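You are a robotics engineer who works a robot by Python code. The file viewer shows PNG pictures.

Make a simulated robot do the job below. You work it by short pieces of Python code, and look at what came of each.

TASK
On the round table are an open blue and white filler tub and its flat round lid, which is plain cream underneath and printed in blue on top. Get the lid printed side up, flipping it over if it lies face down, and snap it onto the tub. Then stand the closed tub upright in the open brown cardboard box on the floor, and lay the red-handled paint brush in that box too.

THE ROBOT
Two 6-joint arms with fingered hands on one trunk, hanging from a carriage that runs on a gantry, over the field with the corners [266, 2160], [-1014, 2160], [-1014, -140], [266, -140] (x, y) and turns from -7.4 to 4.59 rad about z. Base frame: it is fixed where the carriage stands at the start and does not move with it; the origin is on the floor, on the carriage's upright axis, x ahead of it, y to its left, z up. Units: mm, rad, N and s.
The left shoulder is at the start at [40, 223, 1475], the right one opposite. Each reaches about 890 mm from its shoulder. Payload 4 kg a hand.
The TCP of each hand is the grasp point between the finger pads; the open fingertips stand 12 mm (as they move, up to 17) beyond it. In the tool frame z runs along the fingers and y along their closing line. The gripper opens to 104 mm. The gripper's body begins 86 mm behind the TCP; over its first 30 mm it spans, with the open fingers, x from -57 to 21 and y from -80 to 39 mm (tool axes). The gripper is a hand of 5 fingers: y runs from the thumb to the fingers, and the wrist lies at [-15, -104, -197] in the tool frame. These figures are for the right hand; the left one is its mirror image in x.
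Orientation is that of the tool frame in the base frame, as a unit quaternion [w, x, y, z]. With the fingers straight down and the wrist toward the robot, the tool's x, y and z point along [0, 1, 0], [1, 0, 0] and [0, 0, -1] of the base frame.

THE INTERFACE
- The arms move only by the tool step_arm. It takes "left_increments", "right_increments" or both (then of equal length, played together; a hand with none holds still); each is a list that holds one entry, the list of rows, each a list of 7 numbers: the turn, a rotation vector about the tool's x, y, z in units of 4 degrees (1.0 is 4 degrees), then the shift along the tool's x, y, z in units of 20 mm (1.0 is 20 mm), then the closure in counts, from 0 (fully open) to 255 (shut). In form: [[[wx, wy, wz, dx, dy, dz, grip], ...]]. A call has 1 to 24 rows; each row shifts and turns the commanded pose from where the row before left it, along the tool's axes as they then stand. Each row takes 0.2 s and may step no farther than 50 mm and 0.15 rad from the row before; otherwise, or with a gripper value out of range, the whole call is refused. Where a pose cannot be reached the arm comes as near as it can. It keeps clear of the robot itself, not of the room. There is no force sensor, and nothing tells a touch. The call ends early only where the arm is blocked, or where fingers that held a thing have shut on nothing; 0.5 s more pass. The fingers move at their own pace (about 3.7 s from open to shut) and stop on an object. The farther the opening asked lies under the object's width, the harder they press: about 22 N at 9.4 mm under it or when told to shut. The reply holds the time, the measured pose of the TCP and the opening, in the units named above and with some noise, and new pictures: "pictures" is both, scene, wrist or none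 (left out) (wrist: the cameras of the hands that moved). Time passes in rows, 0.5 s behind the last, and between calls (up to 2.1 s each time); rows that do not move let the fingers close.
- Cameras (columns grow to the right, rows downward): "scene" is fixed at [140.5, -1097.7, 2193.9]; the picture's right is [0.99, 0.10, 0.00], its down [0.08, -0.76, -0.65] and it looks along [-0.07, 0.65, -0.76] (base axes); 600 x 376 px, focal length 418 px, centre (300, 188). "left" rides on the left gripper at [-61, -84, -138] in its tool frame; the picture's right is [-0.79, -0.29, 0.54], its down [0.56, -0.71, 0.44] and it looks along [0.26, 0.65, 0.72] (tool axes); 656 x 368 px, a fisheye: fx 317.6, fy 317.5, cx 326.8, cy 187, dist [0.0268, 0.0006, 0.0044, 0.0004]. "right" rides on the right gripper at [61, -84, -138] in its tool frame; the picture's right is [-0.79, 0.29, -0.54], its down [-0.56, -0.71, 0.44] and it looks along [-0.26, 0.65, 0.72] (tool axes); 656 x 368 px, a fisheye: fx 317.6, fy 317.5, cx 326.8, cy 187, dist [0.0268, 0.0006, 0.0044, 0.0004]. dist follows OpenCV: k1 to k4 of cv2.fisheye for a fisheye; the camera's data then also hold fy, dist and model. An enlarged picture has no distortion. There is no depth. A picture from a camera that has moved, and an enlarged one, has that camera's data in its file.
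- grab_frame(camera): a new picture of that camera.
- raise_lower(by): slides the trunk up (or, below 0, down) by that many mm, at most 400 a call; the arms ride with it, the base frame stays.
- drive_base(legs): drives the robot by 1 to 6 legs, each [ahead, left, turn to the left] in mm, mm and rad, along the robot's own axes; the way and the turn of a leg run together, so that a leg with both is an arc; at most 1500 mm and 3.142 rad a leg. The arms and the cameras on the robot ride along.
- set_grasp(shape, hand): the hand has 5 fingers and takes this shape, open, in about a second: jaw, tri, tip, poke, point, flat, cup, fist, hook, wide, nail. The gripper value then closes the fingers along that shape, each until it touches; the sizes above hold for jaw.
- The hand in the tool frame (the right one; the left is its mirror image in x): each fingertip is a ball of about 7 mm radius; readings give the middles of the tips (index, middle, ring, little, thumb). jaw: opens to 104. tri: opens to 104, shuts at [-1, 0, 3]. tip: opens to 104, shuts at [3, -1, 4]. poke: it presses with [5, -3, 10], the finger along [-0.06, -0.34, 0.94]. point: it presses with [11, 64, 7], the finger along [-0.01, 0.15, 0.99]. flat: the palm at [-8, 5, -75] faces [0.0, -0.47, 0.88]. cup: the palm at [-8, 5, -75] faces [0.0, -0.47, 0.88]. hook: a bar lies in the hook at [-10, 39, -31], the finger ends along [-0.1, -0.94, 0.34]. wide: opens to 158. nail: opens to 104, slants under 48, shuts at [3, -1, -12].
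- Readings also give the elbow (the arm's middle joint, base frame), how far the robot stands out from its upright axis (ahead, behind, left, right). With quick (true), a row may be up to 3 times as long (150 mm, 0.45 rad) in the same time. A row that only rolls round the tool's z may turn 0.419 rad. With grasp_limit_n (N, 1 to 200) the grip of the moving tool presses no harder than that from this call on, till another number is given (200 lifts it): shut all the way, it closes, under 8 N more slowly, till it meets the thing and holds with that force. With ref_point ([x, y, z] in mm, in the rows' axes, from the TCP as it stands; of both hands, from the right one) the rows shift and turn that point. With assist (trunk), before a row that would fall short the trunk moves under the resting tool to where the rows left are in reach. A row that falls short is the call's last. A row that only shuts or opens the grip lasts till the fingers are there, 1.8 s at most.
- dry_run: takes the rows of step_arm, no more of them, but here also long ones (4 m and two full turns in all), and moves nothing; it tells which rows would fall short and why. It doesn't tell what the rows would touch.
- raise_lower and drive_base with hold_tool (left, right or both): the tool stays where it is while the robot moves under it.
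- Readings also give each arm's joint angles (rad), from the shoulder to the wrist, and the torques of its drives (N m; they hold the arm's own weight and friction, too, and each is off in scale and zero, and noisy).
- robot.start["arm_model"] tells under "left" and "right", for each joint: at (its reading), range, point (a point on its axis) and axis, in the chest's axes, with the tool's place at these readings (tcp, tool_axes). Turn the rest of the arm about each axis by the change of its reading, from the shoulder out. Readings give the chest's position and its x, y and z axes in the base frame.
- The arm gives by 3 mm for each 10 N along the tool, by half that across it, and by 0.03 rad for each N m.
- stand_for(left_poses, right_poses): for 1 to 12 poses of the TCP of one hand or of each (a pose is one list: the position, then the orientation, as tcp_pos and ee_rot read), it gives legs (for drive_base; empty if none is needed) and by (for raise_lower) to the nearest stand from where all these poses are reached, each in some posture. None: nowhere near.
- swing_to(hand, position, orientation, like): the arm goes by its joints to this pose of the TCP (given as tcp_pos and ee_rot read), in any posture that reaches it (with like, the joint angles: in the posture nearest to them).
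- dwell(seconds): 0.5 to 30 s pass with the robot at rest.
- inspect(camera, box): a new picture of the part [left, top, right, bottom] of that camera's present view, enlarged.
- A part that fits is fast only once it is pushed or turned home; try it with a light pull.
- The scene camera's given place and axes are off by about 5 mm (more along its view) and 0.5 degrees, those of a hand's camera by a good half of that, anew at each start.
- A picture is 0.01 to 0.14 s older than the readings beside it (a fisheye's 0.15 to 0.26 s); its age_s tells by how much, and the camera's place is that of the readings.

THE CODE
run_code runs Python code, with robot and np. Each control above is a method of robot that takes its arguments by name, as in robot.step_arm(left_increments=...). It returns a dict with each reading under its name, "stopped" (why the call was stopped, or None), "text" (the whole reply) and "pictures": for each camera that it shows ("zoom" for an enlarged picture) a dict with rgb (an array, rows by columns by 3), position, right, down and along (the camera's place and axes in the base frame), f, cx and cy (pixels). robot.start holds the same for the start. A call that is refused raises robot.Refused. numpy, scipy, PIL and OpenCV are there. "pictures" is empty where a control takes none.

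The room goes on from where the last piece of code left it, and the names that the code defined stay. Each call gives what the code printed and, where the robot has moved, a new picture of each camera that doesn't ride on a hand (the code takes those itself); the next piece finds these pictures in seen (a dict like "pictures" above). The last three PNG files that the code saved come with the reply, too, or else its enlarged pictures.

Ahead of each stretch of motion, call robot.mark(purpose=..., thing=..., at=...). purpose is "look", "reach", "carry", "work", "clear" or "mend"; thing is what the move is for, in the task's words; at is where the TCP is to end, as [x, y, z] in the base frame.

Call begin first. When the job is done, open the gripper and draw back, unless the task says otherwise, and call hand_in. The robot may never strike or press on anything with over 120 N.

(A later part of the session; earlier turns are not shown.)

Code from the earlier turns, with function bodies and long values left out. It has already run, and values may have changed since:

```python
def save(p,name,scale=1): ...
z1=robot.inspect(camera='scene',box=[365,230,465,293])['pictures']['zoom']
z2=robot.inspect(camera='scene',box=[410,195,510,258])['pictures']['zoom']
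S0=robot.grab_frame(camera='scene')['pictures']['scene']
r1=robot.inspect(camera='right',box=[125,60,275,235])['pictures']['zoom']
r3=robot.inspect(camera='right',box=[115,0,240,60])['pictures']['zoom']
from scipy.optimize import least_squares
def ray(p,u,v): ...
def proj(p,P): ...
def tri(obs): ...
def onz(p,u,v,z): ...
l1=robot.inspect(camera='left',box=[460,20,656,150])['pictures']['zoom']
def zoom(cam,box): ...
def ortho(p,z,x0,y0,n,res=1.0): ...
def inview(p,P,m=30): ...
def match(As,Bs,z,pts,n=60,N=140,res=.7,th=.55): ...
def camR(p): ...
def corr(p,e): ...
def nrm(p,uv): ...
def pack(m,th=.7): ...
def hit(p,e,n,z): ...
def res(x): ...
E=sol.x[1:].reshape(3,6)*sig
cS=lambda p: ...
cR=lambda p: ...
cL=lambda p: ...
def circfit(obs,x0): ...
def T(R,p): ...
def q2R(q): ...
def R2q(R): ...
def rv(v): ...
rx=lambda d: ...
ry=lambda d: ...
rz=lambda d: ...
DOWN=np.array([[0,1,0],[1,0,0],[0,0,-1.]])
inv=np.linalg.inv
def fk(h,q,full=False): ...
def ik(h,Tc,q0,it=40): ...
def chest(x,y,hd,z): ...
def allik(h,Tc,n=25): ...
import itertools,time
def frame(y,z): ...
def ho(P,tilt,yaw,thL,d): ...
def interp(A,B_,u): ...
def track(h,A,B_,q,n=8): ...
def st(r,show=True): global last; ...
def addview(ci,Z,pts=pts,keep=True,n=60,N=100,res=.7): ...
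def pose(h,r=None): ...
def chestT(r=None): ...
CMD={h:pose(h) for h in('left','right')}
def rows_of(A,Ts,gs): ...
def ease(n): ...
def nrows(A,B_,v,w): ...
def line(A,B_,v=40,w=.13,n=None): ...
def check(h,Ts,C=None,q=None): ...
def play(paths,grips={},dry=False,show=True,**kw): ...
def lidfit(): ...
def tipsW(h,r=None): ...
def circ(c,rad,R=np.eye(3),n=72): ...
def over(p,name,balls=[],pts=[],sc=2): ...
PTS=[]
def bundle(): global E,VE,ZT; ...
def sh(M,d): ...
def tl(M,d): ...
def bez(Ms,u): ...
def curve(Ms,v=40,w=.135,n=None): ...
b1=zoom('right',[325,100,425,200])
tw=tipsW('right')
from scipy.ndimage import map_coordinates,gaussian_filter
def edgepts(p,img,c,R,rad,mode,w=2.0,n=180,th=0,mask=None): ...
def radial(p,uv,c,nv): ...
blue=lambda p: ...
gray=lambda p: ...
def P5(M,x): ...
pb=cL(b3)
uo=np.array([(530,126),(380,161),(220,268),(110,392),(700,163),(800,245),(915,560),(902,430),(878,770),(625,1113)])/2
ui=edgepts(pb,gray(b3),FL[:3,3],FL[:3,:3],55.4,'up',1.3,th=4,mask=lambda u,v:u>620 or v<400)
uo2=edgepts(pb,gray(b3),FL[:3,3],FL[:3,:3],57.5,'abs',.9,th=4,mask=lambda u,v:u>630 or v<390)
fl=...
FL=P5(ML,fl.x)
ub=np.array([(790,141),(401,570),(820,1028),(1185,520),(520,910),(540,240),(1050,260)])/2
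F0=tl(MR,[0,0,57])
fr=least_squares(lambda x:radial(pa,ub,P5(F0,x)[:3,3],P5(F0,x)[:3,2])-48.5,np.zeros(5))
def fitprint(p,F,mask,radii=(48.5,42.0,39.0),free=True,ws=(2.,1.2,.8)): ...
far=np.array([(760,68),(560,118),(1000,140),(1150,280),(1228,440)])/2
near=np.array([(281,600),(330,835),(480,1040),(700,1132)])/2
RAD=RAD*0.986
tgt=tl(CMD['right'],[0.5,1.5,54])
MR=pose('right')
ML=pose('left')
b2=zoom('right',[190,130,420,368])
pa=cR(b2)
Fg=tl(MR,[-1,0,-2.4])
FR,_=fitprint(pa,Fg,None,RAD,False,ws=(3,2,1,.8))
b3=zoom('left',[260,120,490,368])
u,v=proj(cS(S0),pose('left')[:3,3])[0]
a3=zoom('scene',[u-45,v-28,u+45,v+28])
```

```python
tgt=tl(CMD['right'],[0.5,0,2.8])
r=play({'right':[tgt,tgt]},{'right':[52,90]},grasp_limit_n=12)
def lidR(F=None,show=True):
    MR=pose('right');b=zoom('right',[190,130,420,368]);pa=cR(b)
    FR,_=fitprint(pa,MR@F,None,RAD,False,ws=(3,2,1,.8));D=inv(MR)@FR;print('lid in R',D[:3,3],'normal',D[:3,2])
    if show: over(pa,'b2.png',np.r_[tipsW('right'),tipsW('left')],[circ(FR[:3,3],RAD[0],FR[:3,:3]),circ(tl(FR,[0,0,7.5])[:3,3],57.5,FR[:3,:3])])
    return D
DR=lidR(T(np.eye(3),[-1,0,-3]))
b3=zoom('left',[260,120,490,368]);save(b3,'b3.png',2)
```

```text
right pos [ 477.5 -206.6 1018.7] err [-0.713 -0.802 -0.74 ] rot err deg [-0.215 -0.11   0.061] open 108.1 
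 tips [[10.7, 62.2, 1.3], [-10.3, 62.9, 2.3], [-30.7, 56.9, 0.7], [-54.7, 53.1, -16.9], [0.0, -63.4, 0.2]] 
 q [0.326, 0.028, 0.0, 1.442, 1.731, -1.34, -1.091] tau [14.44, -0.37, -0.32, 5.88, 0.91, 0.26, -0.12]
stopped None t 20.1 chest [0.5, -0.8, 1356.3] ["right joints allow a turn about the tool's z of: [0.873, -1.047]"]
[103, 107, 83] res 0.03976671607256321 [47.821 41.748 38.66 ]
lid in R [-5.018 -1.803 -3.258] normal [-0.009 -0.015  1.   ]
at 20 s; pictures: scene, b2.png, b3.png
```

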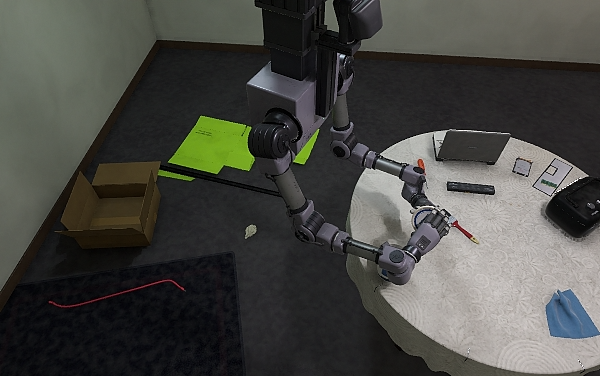

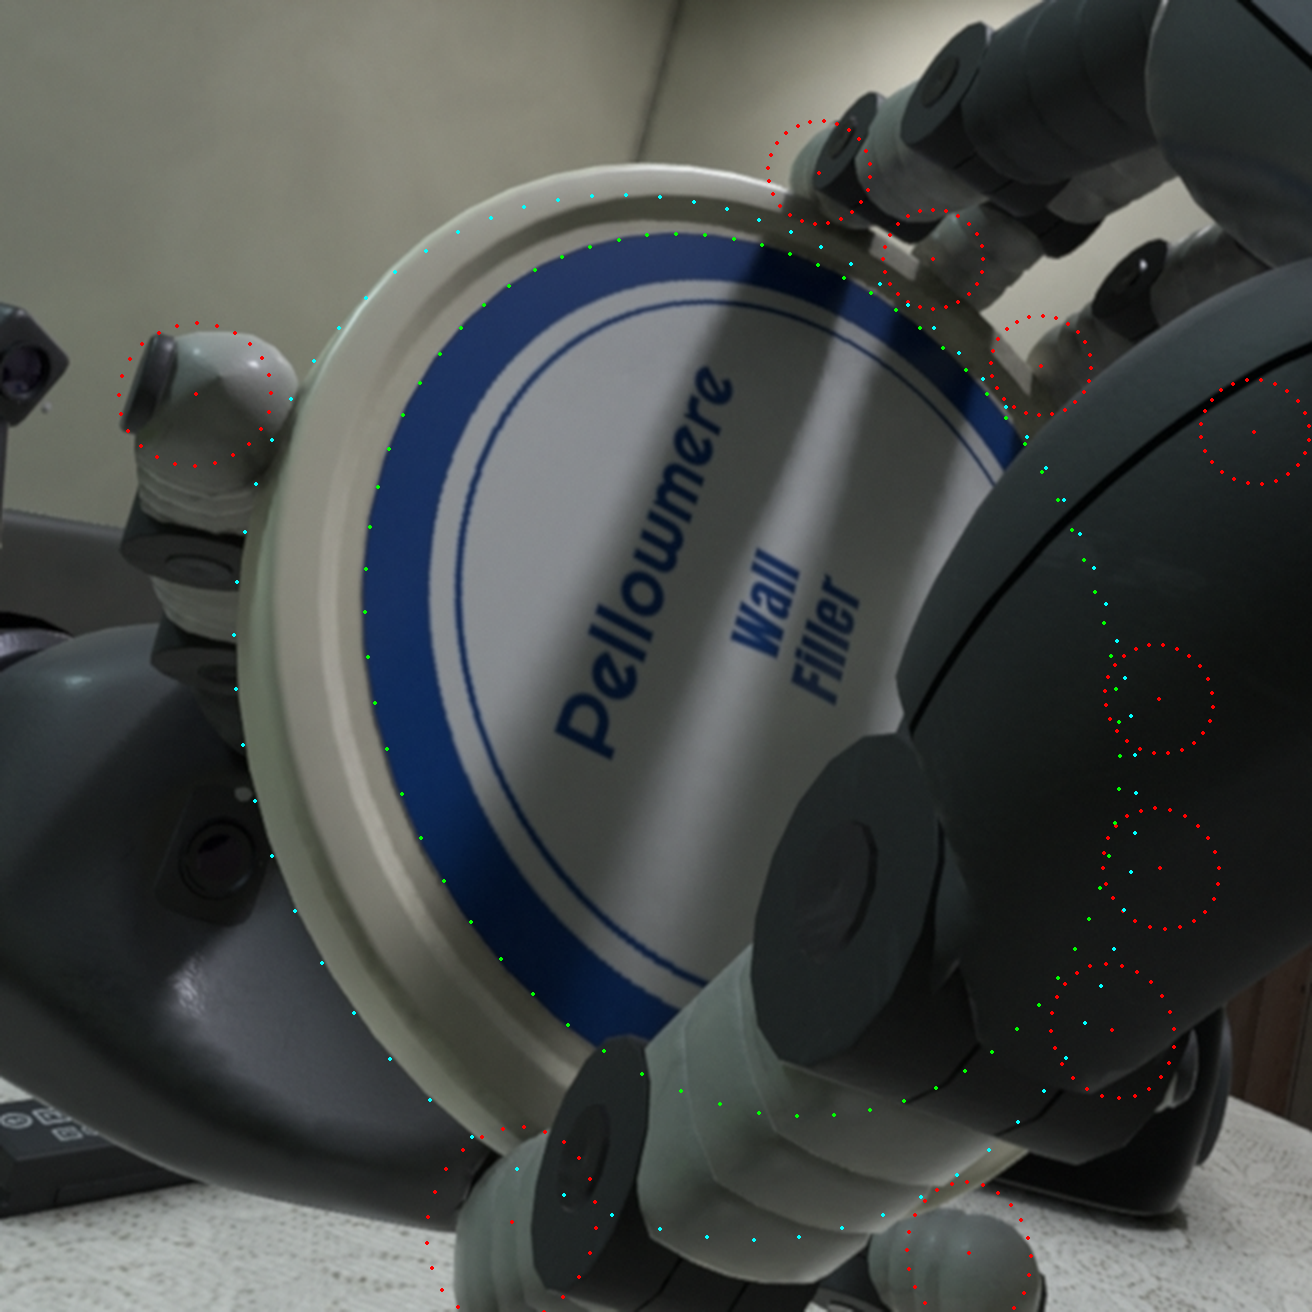

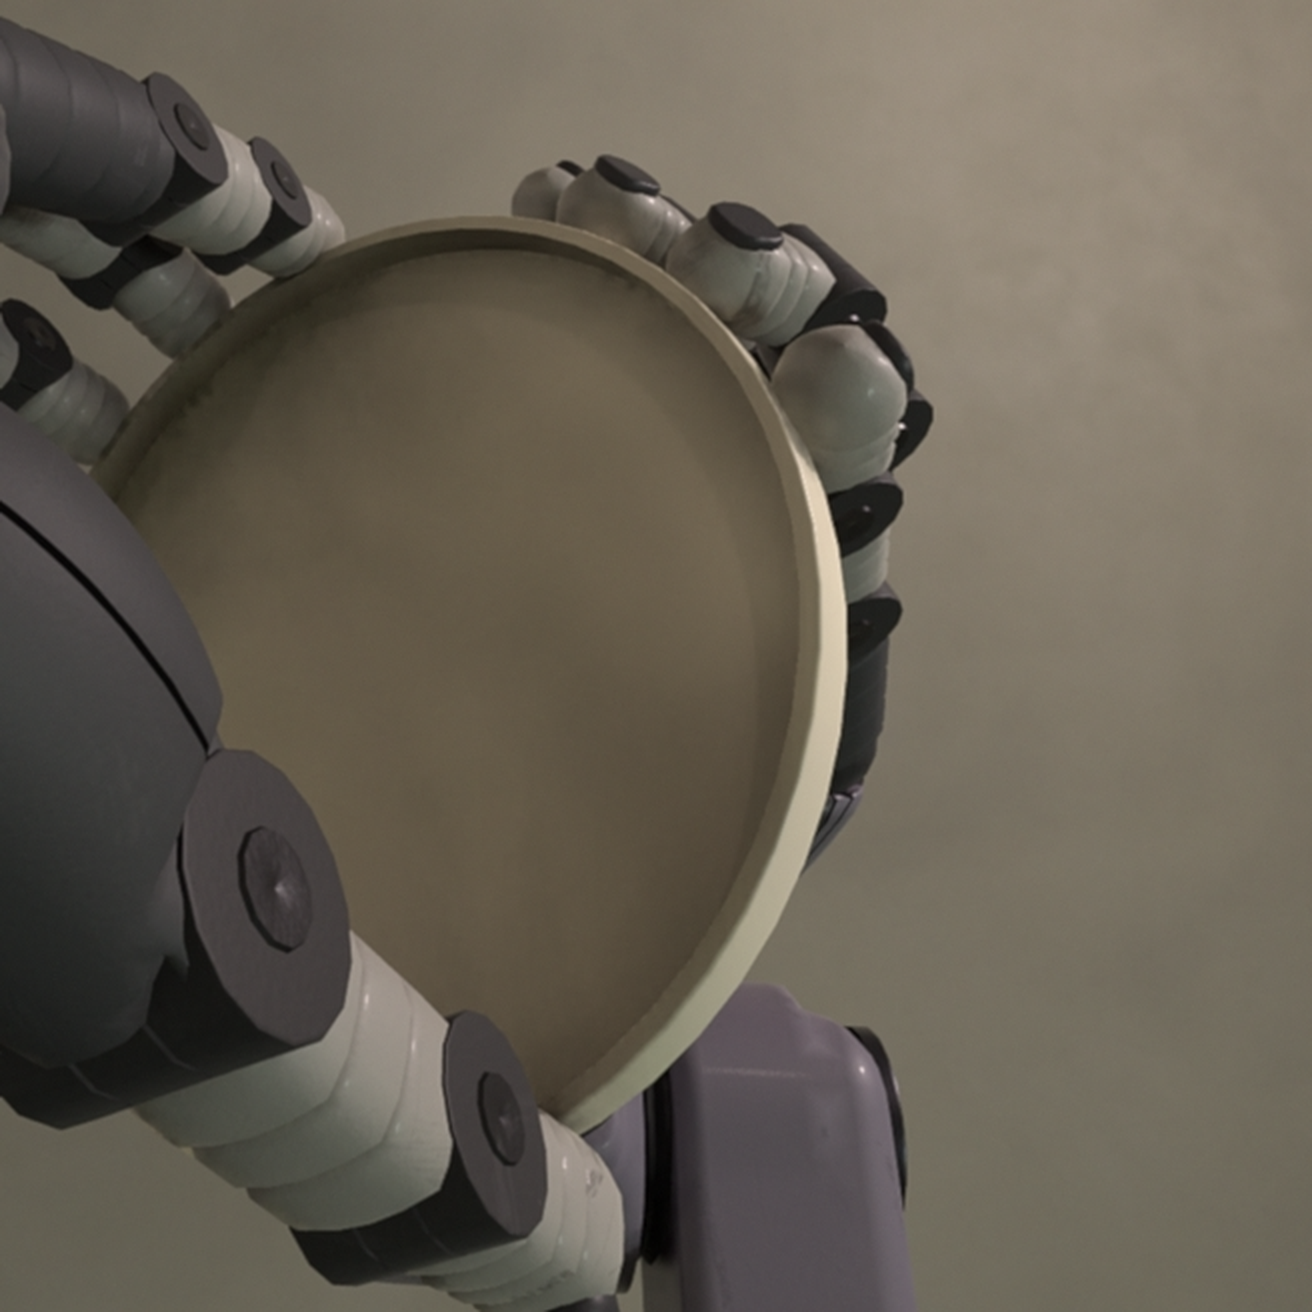

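```python
b=cR(zoom('right',[190,130,420,368]));MR=pose('right')
def onx(p,M,u,v,x):
    o,d=ray(p,u,v);Mi=inv(M);o=Mi[:3,:3]@o+Mi[:3,3];d=Mi[:3,:3]@d;return o+d*(x-o[0])/d[0]
for n,u,v,x in [('thumb IP',575,1160,9.5),('thumb MCP',840,885,11),('idx DIP',835,140,19),('idx PIP',932,70,20),('thenar',1100,400,0),('thenar2',1250,280,0),('palm edge',1150,110,12),('palm edge2',1250,255,12)]: print(n,onx(b,MR,u/2,v/2,x))
tf=circfit([(cS(z1),[(335,166),(533,340),(380,476),(470,218),(480,440),(280,452),(260,180)]),(corr(r1,E[1]+VE[0]),[(660,474),(381,720),(1057,800),(790,1028),(500,930),(900,547),(980,970),(470,533)])],[430,-260,830,52])[0];print(tf);TUB=tf[:2]
c1=lambda p:corr(p,E[1]+VE[0]);c2=lambda p:corr(p,E[2]+VE[1])
hole=tri([(cS(z2),383,261),(c1(r3),1072/2,718/2),(c2(l1),1036/2,494/2)])[0]
ra=tri([(cS(z2),269.5,150),(c1(r3),598/2,545/2),(c2(l1),987/2,741/2)])[0];rb=tri([(cS(z2),249,165),(c1(r3),613/2,611/2),(c2(l1),1111/2,731/2)])[0]
riv=(ra+rb)/2;bd=(hole-riv)/np.linalg.norm(hole-riv);print(hole,riv,bd,np.degrees(np.arctan2(bd[1],bd[0])))
bn=np.array([-bd[1],bd[0],0])
for n,u,v,z in [('tip',827,586,758),('br1',408,163,760),('br2',310,240,760),('fer1',500,242,761),('fer2',415,312,757),('fer3',566,300,761),('fer4',481,370,757),('neck1',600,370,759),('neck2',570,395,756),('belly1',745,482,759),('belly2',705,512,756)]:
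    X=onz(cS(z2),u/2,v/2,z)-riv;print(n,round(X@bd,1),round(X@bn,1))
def side(psi,t): return rz(psi)@ry(t)@np.array([[0,0,1],[0,-1,0],[1,0,0.]])
out=[]
for x,y,hd,z in itertools.product((-40,0,40,80),(-40,0,40,80,120),(-.2,-.3,-.4,-.5),(1300,1356)):
    Ci=inv(chest(x,y,hd,z))
    def best(h,P,Rs,q0):
        r=[]
        for k,R in Rs:
            q,e,m=ik(h,Ci@T(R,P),q0,20);r.append((round(min(m,(q[3]-.4)/2,q[1]+.17+.15*min(q[0],.6)) if e<1e-3 else -e-.2,3),k))
        return max(r)
    c=best('left',[675,-15,762],[(43,rz(43)@DOWN)],[.6,-.2,0,.6,-.8,-1,1.4])
    if c[0]<-.02: continue
    b_=best('right',[*TUB,880],[(k,rz(k)@DOWN) for k in (15,30,45,60)],[.1,-.1,0,1.7,.2,-1.5,-1])
    d=best('right',[*TUB,830],[(k,side(k,30)) for k in (30,50,70)],[-.2,0,0,1.7,1.5,-.5,0])
    out.append((min(c[0],b_[0],d[0]),x,y,hd,z,*b_,*c,*d))
for o in sorted(out)[::-1][:15]: print(*o)
```

```text
thumb IP [  9.5   -62.666 -28.698]
thumb MCP [ 11.    -47.927 -55.809]
idx DIP [ 19.     42.088 -23.432]
idx PIP [ 20.     34.825 -45.488]
thenar [  0.     -0.634 -56.741]
thenar2 [  0.      3.765 -72.613]
palm edge [ 12.     14.134 -71.916]
palm edge2 [ 12.    -11.672 -85.561]
[ 387.467 -257.068  857.735   54.755]
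[730.753 -78.008 762.556] [656.915  -0.298 764.558] [ 0.689 -0.725 -0.019] -46.46336552582343
tip 134.7 -1.8
br1 -69.6 25.5
br2 -67.9 -29.3
fer1 -26.0 22.9
fer2 -25.3 -22.1
fer3 4.8 21.2
fer4 5.2 -23.3
neck1 31.0 8.1
neck2 30.7 -6.3
belly1 91.4 9.9
belly2 90.3 -8.6
0.025 40 80 -0.5 1300 0.067 45 0.025 43 0.367 70
0.005 80 40 -0.5 1356 0.005 60 0.021 43 0.308 70
-0.003 80 80 -0.5 1356 0.133 60 -0.003 43 0.404 70
-0.008 40 40 -0.4 1300 0.05 45 -0.008 43 0.368 70
-0.014 40 40 -0.5 1356 -0.014 60 0.048 43 0.261 70
-0.025 80 0 -0.4 1356 -0.025 60 -0.004 43 0.287 70
-0.035 40 40 -0.5 1300 -0.035 60 0.055 43 0.26 70
-0.036 40 0 -0.4 1356 -0.036 60 0.043 43 0.244 70
-0.043 0 40 -0.5 1300 -0.043 60 0.088 43 0.212 70
-0.057 80 40 -0.5 1300 -0.057 45 -0.016 43 0.321 70
-0.061 40 0 -0.4 1300 -0.061 60 0.025 43 0.24 70
-0.062 0 0 -0.4 1300 -0.062 60 0.077 43 0.197 70
-0.071 40 -40 -0.3 1356 -0.071 60 0.027 43 0.208 70
-0.091 0 -40 -0.3 1300 -0.091 60 0.055 43 0.163 70
-0.104 40 -40 -0.3 1300 -0.104 60 -0.0 43 0.197 70
at 20 s; pictures: 124_zoom.png
```

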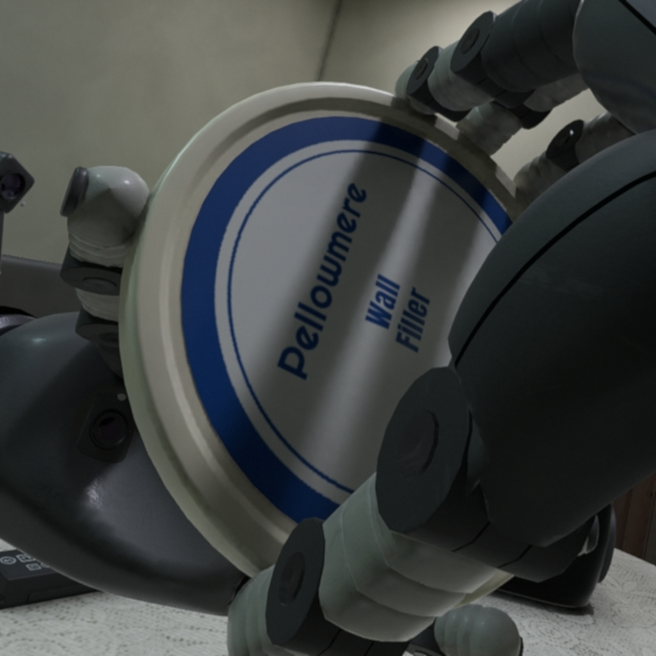

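```python
BG=riv+bd*20;BG[2]=762
for B in [(80,55,-.52,1356),(90,80,-.55,1356),(100,100,-.6,1356),(110,140,-.7,1356),(0,0,-.1,1356)]:
    Ci=inv(chest(*B));print(B)
    print(' brush',ik('left',Ci@T(rz(43.5)@DOWN,BG),[.6,-.2,0,.6,-.8,-1,1.4])[:2])
    print(' brush+',ik('left',Ci@T(rz(43.5)@DOWN,BG+[0,0,60]),[.6,-.2,0,.6,-.8,-1,1.4])[:2])
    for k in (15,30,45): print(' place',k,ik('right',Ci@T(rz(k)@DOWN,[*TUB,885]),[.1,-.1,0,1.7,.2,-1.5,-1])[:2])
    for k in (30,50): print(' side',k,ik('right',Ci@T(side(k,18),[*TUB,822]),[-.2,0,0,1.7,1.5,-.5,0])[:2])
```

```text
(80, 55, -0.52, 1356)
 brush (array([ 0.437, -0.221,  0.   ,  0.734, -0.912, -1.2  ,  1.721]), np.float64(4.731621370096204e-05))
 brush+ (array([ 0.386, -0.254,  0.   ,  1.012, -0.893, -1.352,  1.541]), np.float64(1.742362399968239e-05))
 place 15 (array([-0.039, -0.317,  0.   ,  1.991,  0.16 , -1.51 , -0.841]), np.float64(1.6911760943704747e-05))
 place 30 (array([ 0.024, -0.238,  0.   ,  1.952,  0.322, -1.645, -0.999]), np.float64(6.938623535763128e-06))
 place 45 (array([ 0.094, -0.186,  0.   ,  1.888,  0.444, -1.776, -1.166]), np.float64(1.1378571899364922e-05))
 side 30 (array([-0.347, -0.004,  0.   ,  1.712,  1.407, -0.367, -0.119]), np.float64(5.2233261064694195e-05))
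 side 50 (array([-0.209,  0.151,  0.   ,  1.591,  1.558, -0.704, -0.193]), np.float64(1.768334695416804e-05))
(90, 80, -0.55, 1356)
 brush (array([ 0.444, -0.239,  0.   ,  0.715, -0.926, -1.223,  1.763]), np.float64(6.0784608499802324e-05))
 brush+ (array([ 0.39 , -0.274,  0.   ,  0.997, -0.912, -1.372,  1.582]), np.float64(1.882705958131085e-05))
 place 15 (array([-0.011, -0.246,  0.   ,  1.976,  0.232, -1.528, -0.828]), np.float64(8.125770883720349e-06))
 place 30 (array([ 0.052, -0.173,  0.   ,  1.931,  0.393, -1.655, -0.993]), np.float64(3.078263432641028e-06))
 place 45 (array([ 0.123, -0.129,  0.   ,  1.861,  0.509, -1.784, -1.169]), np.float64(8.9651478910217e-06))
 side 30 (array([-0.317,  0.051,  0.   ,  1.688,  1.448, -0.391, -0.111]), np.float64(3.361226277917581e-05))
 side 50 (array([-0.17 ,  0.194,  0.   ,  1.546,  1.607, -0.74 , -0.209]), np.float64(3.851575120037052e-05))
(100, 100, -0.6, 1356)
 brush (array([ 0.426, -0.238,  0.   ,  0.746, -0.918, -1.257,  1.787]), np.float64(8.403233450009221e-05))
 brush+ (array([ 0.376, -0.272,  0.   ,  1.02 , -0.91 , -1.404,  1.611]), np.float64(3.350406363988762e-05))
 place 15 (array([ 0.025, -0.221,  0.   ,  1.942,  0.272, -1.547, -0.851]), np.float64(4.8957688250434465e-06))
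 place 30 (array([ 0.09 , -0.155,  0.   ,  1.89 ,  0.424, -1.673, -1.022]), np.float64(2.372302046757605e-06))
 place 45 (array([ 0.162, -0.118,  0.   ,  1.814,  0.53 , -1.801, -1.204]), np.float64(1.1726389399730598e-05))
 side 30 (array([-0.276,  0.075,  0.   ,  1.655,  1.465, -0.44 , -0.112]), np.float64(1.6875316950177137e-05))
 side 50 (array([-0.117,  0.203,  0.   ,  1.493,  1.615, -0.799, -0.221]), np.float64(7.871908015057257e-05))
(110, 140, -0.7, 1356)
 brush (array([ 0.432, -0.218,  0.   ,  0.748, -0.884, -1.309,  1.848]), np.float64(5.3924308551925445e-05))
 brush+ (array([ 0.382, -0.249,  0.   ,  1.021, -0.884, -1.461,  1.678]), np.float64(5.309313588185904e-05))
 place 15 (array([ 0.13 , -0.198,  0.   ,  1.824,  0.325, -1.571, -0.91 ]), np.float64(1.8171902626869755e-06))
 place 30 (array([ 0.199, -0.147,  0.   ,  1.756,  0.459, -1.694, -1.093]), np.float64(3.5439450635636176e-06))
 place 45 (array([ 0.274, -0.122,  0.   ,  1.665,  0.542, -1.819, -1.288]), np.float64(2.9483260750893342e-05))
 side 30 (array([-0.157,  0.093,  0.   ,  1.552,  1.472, -0.547, -0.121]), np.float64(8.312565717755328e-06))
 side 50 (array([ 0.029,  0.191,  0.   ,  1.339,  1.601, -0.923, -0.255]), np.float64(3.57170007743539e-06))
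(0, 0, -0.1, 1356)
 brush (array([ 1.13 , -0.368,  0.   ,  0.035, -1.271, -0.775,  2.209]), np.float64(1.0385455237584527))
 brush+ (array([ 1.027, -0.401,  0.   ,  0.035, -1.061, -0.937,  1.854]), np.float64(0.8411090221155797))
 place 15 (array([-0.154, -0.074,  0.   ,  2.098,  0.166, -1.343, -0.383]), np.float64(5.4224354668625e-07))
 place 30 (array([-0.12 ,  0.04 ,  0.   ,  2.086,  0.395, -1.421, -0.557]), np.float64(2.1541215765031773e-05))
 place 45 (array([-0.068,  0.127,  0.   ,  2.048,  0.595, -1.509, -0.74 ]), np.float64(5.825594677394267e-05))
 side 30 (array([-0.444, -0.036,  0.   ,  1.741,  0.978,  0.046,  0.376]), np.float64(9.778587628489435e-05))
 side 50 (array([-0.388,  0.29 ,  0.   ,  1.694,  1.891, -0.258, -0.304]), np.float64(3.8471654780423435e-05))
at 20 s; pictures: none, as the robot has not moved
```

```python
tgt=tl(CMD['left'],[0,0,-45])
robot.mark(purpose='clear',thing='lid',at=[float(x) for x in tgt[:3,3].round()])
r=play({'left':[CMD['left']]+line(CMD['left'],tgt,v=20)},{'left':35})
DR=lidR(DR)
print(last['right_fingertips'],last['right_opening'])
b3=zoom('left',[300,120,560,368]);save(b3,'b3.png',2)
```

```text
left pos [ 496.3 -165.4  997.6] err [0.931 1.028 0.118] rot err deg [-0.156  0.332 -0.157] open 135.6 
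 tips [[-13.1, 74.7, -6.9], [10.3, 75.0, -5.7], [32.9, 74.3, -9.5], [57.8, 68.9, -29.8], [-0.3, -77.2, -6.8]] 
 q [0.117, 0.047, 0.0, 1.417, 1.951, -0.951, 0.18] tau [13.56, -0.13, -0.53, 6.87, 1.0, -0.38, 0.27]
stopped None t 22.6 chest [0.4, -0.8, 1356.3] ["left joints allow a turn about the tool's z of: [0.873, -2.094]"]
[90, 103, 59] res 0.04026986908798591 [47.821 41.748 38.66 ]
lid in R [-5.167  5.722  8.025] normal [-0.526 -0.111  0.843]
[[9.7, 47.9, 6.0], [-10.0, 60.7, 3.3], [-30.5, 62.4, -0.1], [-52.7, 48.7, -13.9], [-0.2, -57.5, 1.8]] 99.1
at 23 s; pictures: scene, b2.png, b3.png
```

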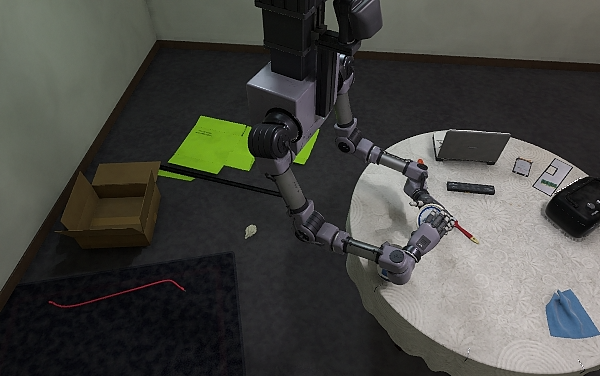

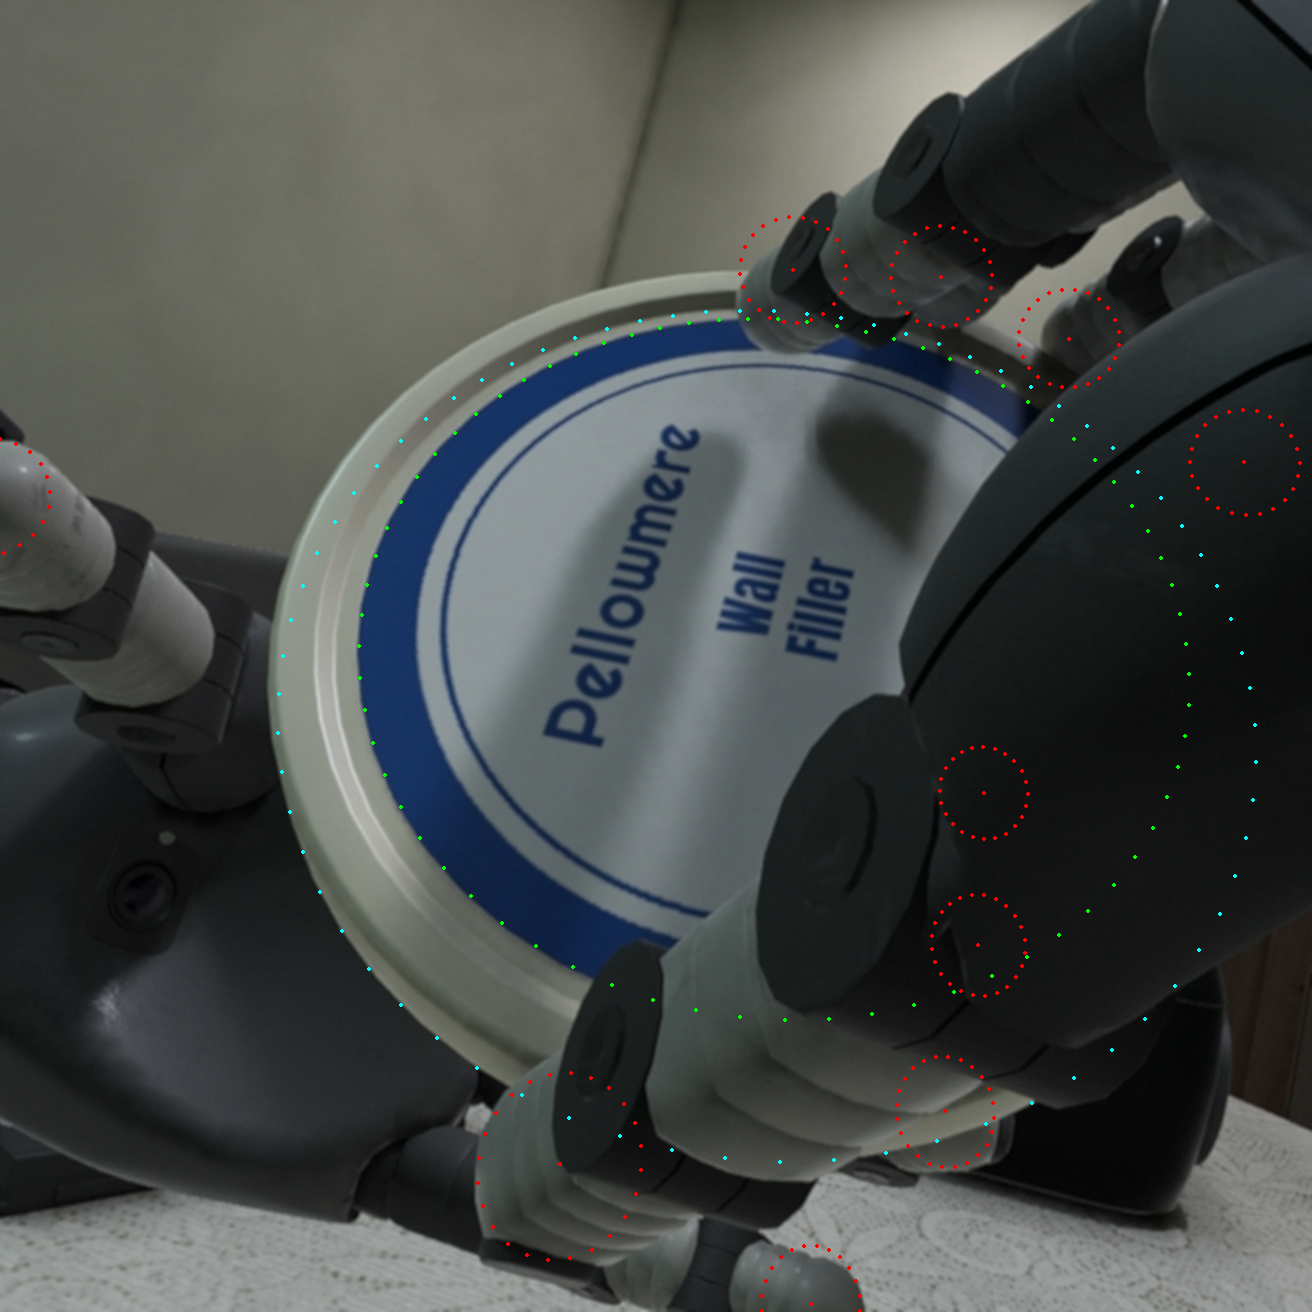

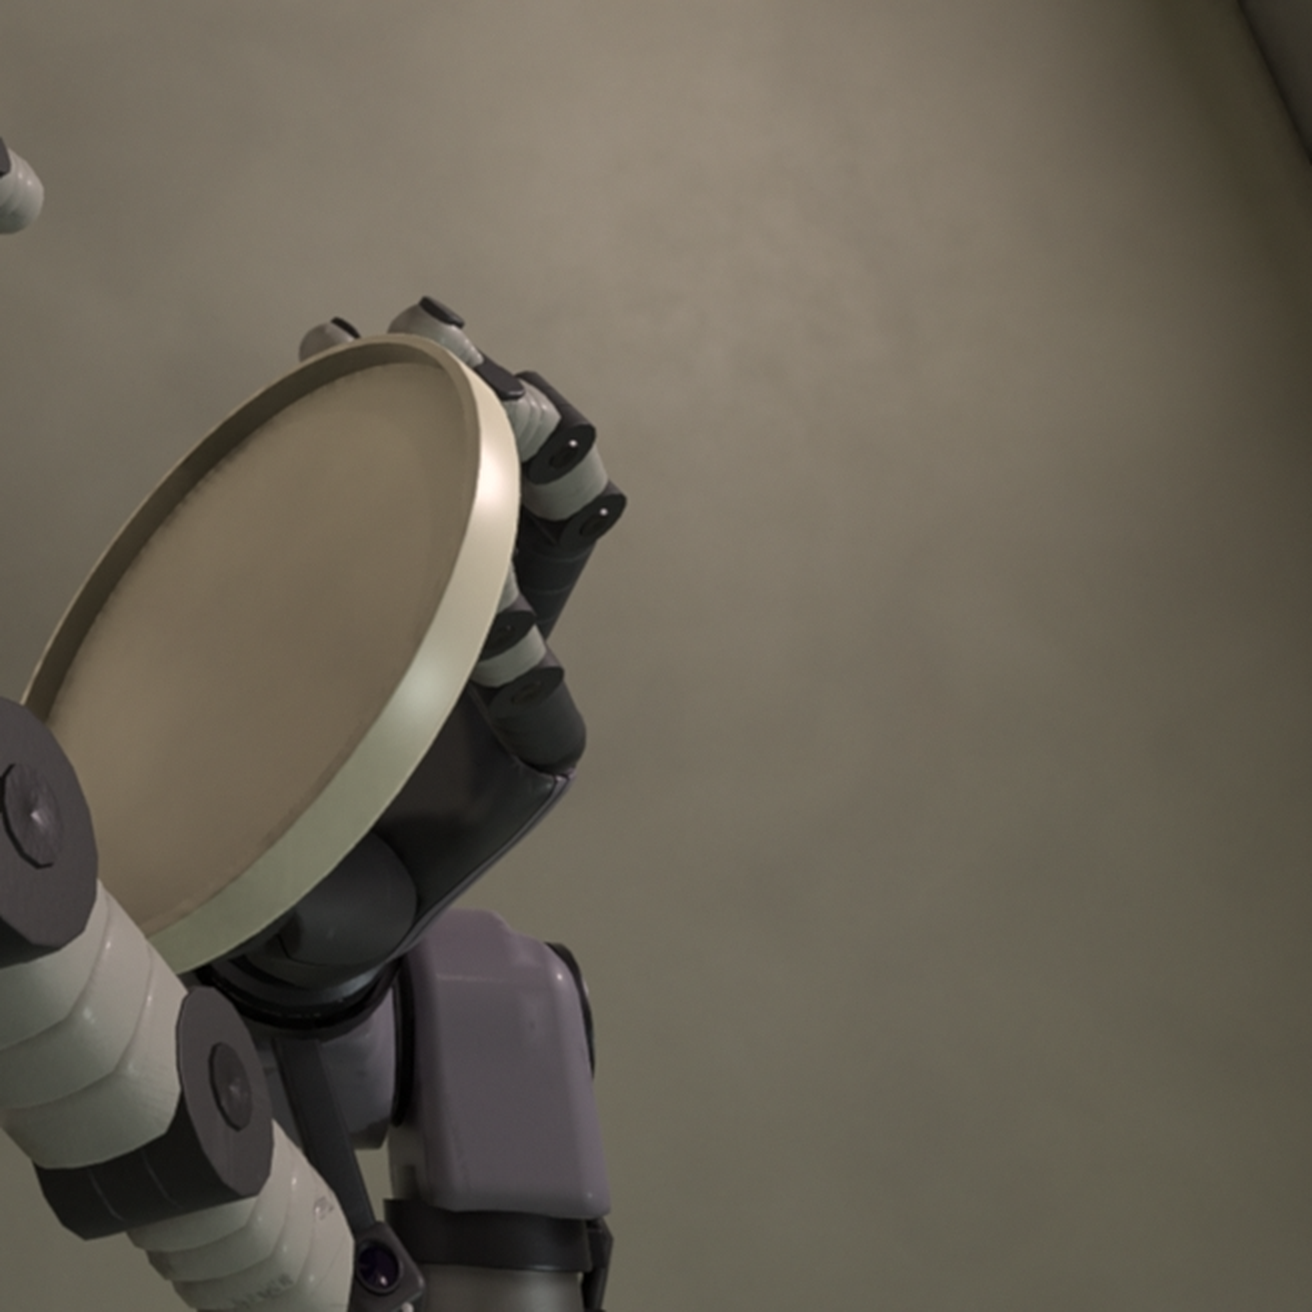

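```python
g=robot.grab_frame(camera='right');print(g['text']);save(g['pictures']['right'],'r.png',2)
g=robot.grab_frame(camera='left');save(g['pictures']['left'],'l.png',2)
u,v=proj(cS(S0),pose('right')[:3,3])[0];a3=zoom('scene',[u-50,v-32,u+50,v+32]);save(a3,'a3.png',2)
```

```text
taken
at 23 s; pictures: r.png, l.png, a3.png
```

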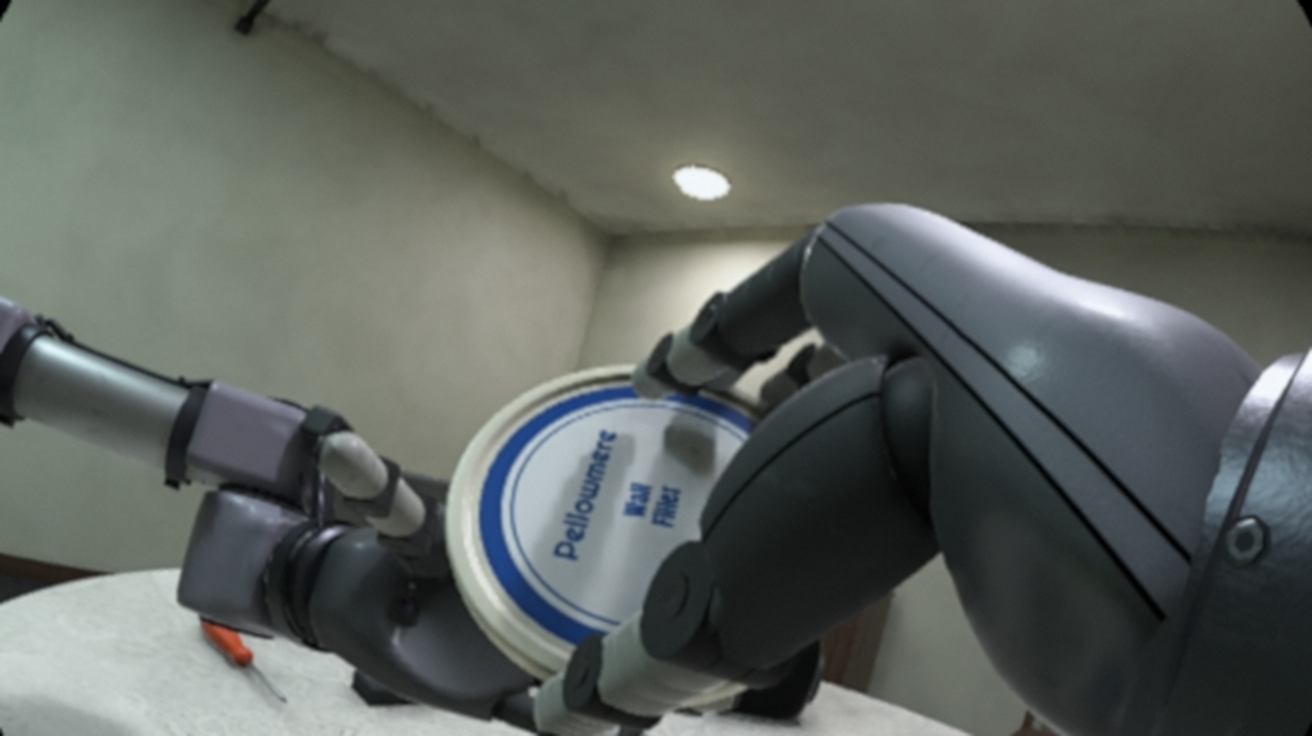

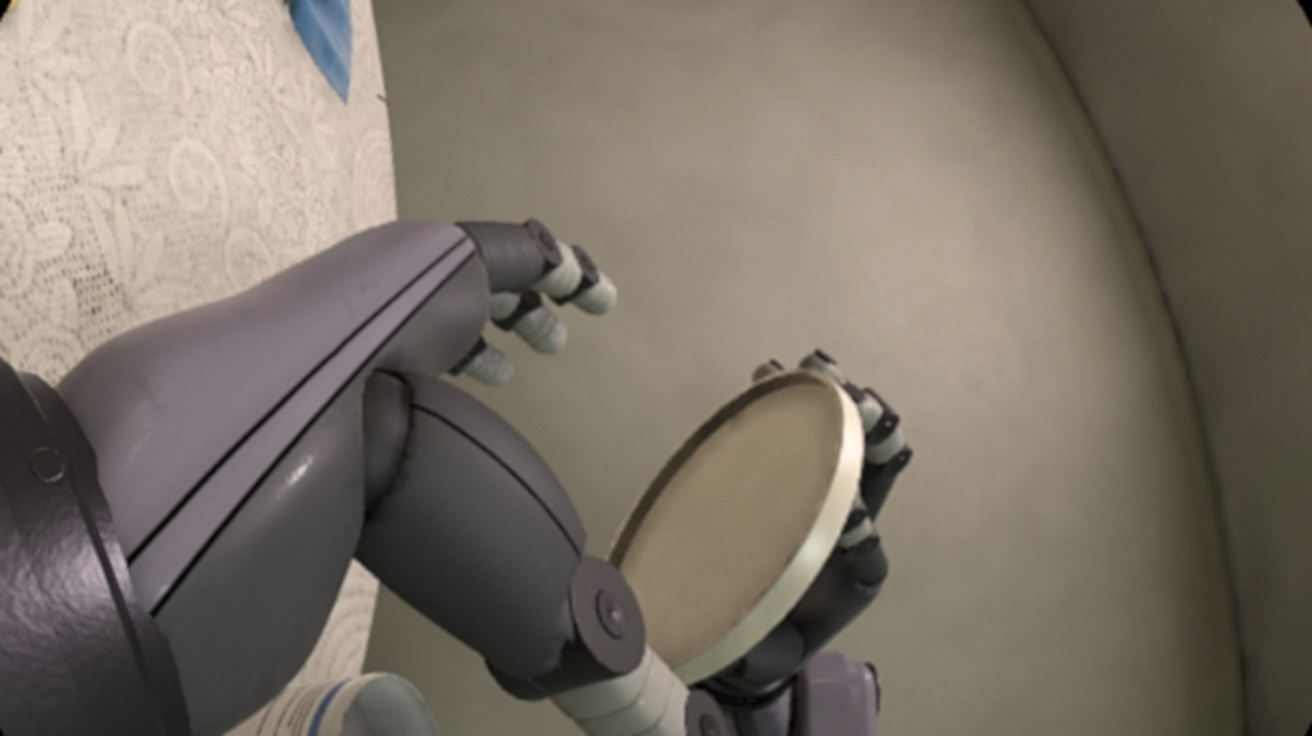

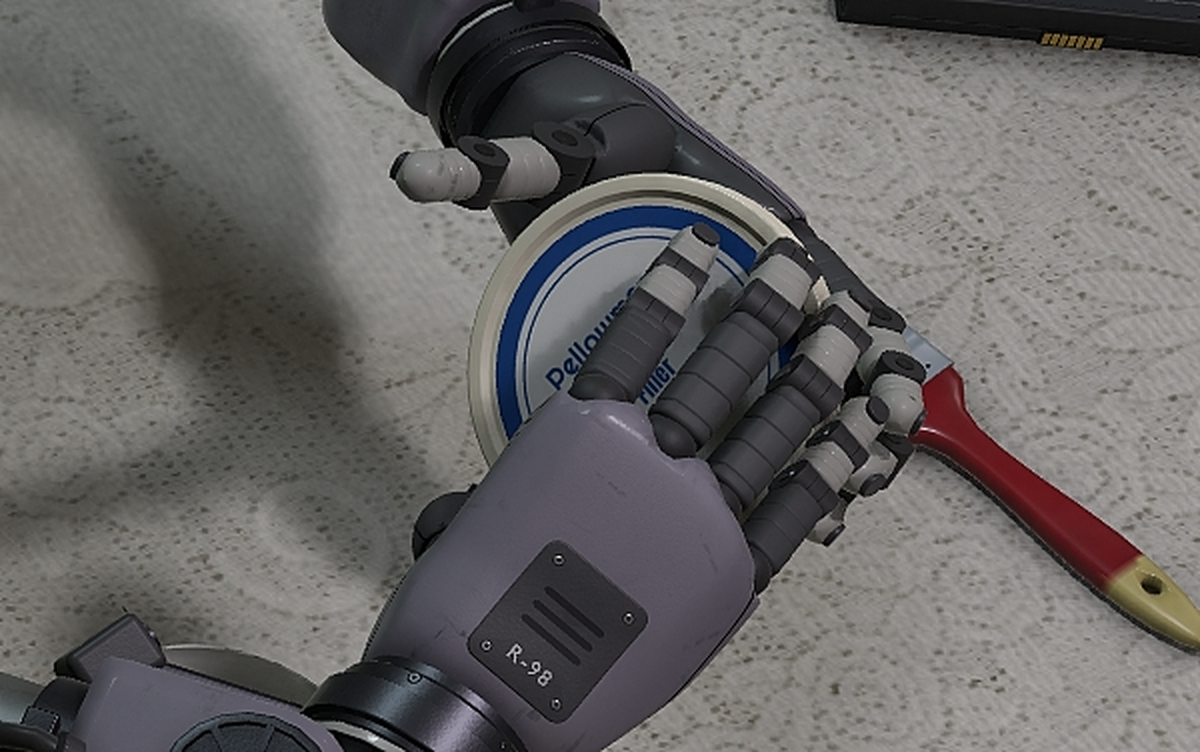

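```python
DR=lidR(DR,False)
r=st(robot.dwell(seconds=1.0),False);print(r['right_fingertips'],r['right_opening'],r['time_s'])
DR=lidR(DR)
def tipsLid(D):
    t=(np.array(last['right_fingertips'])-D[:3,3])@D[:3,:3];print('r',np.hypot(t[:,0],t[:,1]),'z',t[:,2],'ang',np.degrees(np.arctan2(t[:,1],t[:,0])))
tipsLid(DR)
b3=zoom('left',[365,160,465,290]);save(b3,'b3.png',2)
```

```text
[91, 103, 59] res 0.04099953410575807 [47.821 41.748 38.66 ]
lid in R [-5.166  5.721  8.026] normal [-0.526 -0.111  0.843]
[[10.1, 49.3, 5.9], [-9.9, 58.7, 2.9], [-30.6, 61.0, -0.1], [-52.7, 48.7, -13.9], [0.6, -60.3, 2.4]] 102.0 23.6
[100, 101, 56] res 0.046629588657573606 [47.821 41.748 38.66 ]
lid in R [-5.106  2.728  7.779] normal [ 0.509  0.113 -0.853]
r [46.807 55.815 64.09  69.63  63.513] z [14.587  8.02   0.297 -0.566  0.403] ang [119.488  97.705  80.649  56.225 -77.42 ]
at 24 s; pictures: scene, b2.png, b3.png
```

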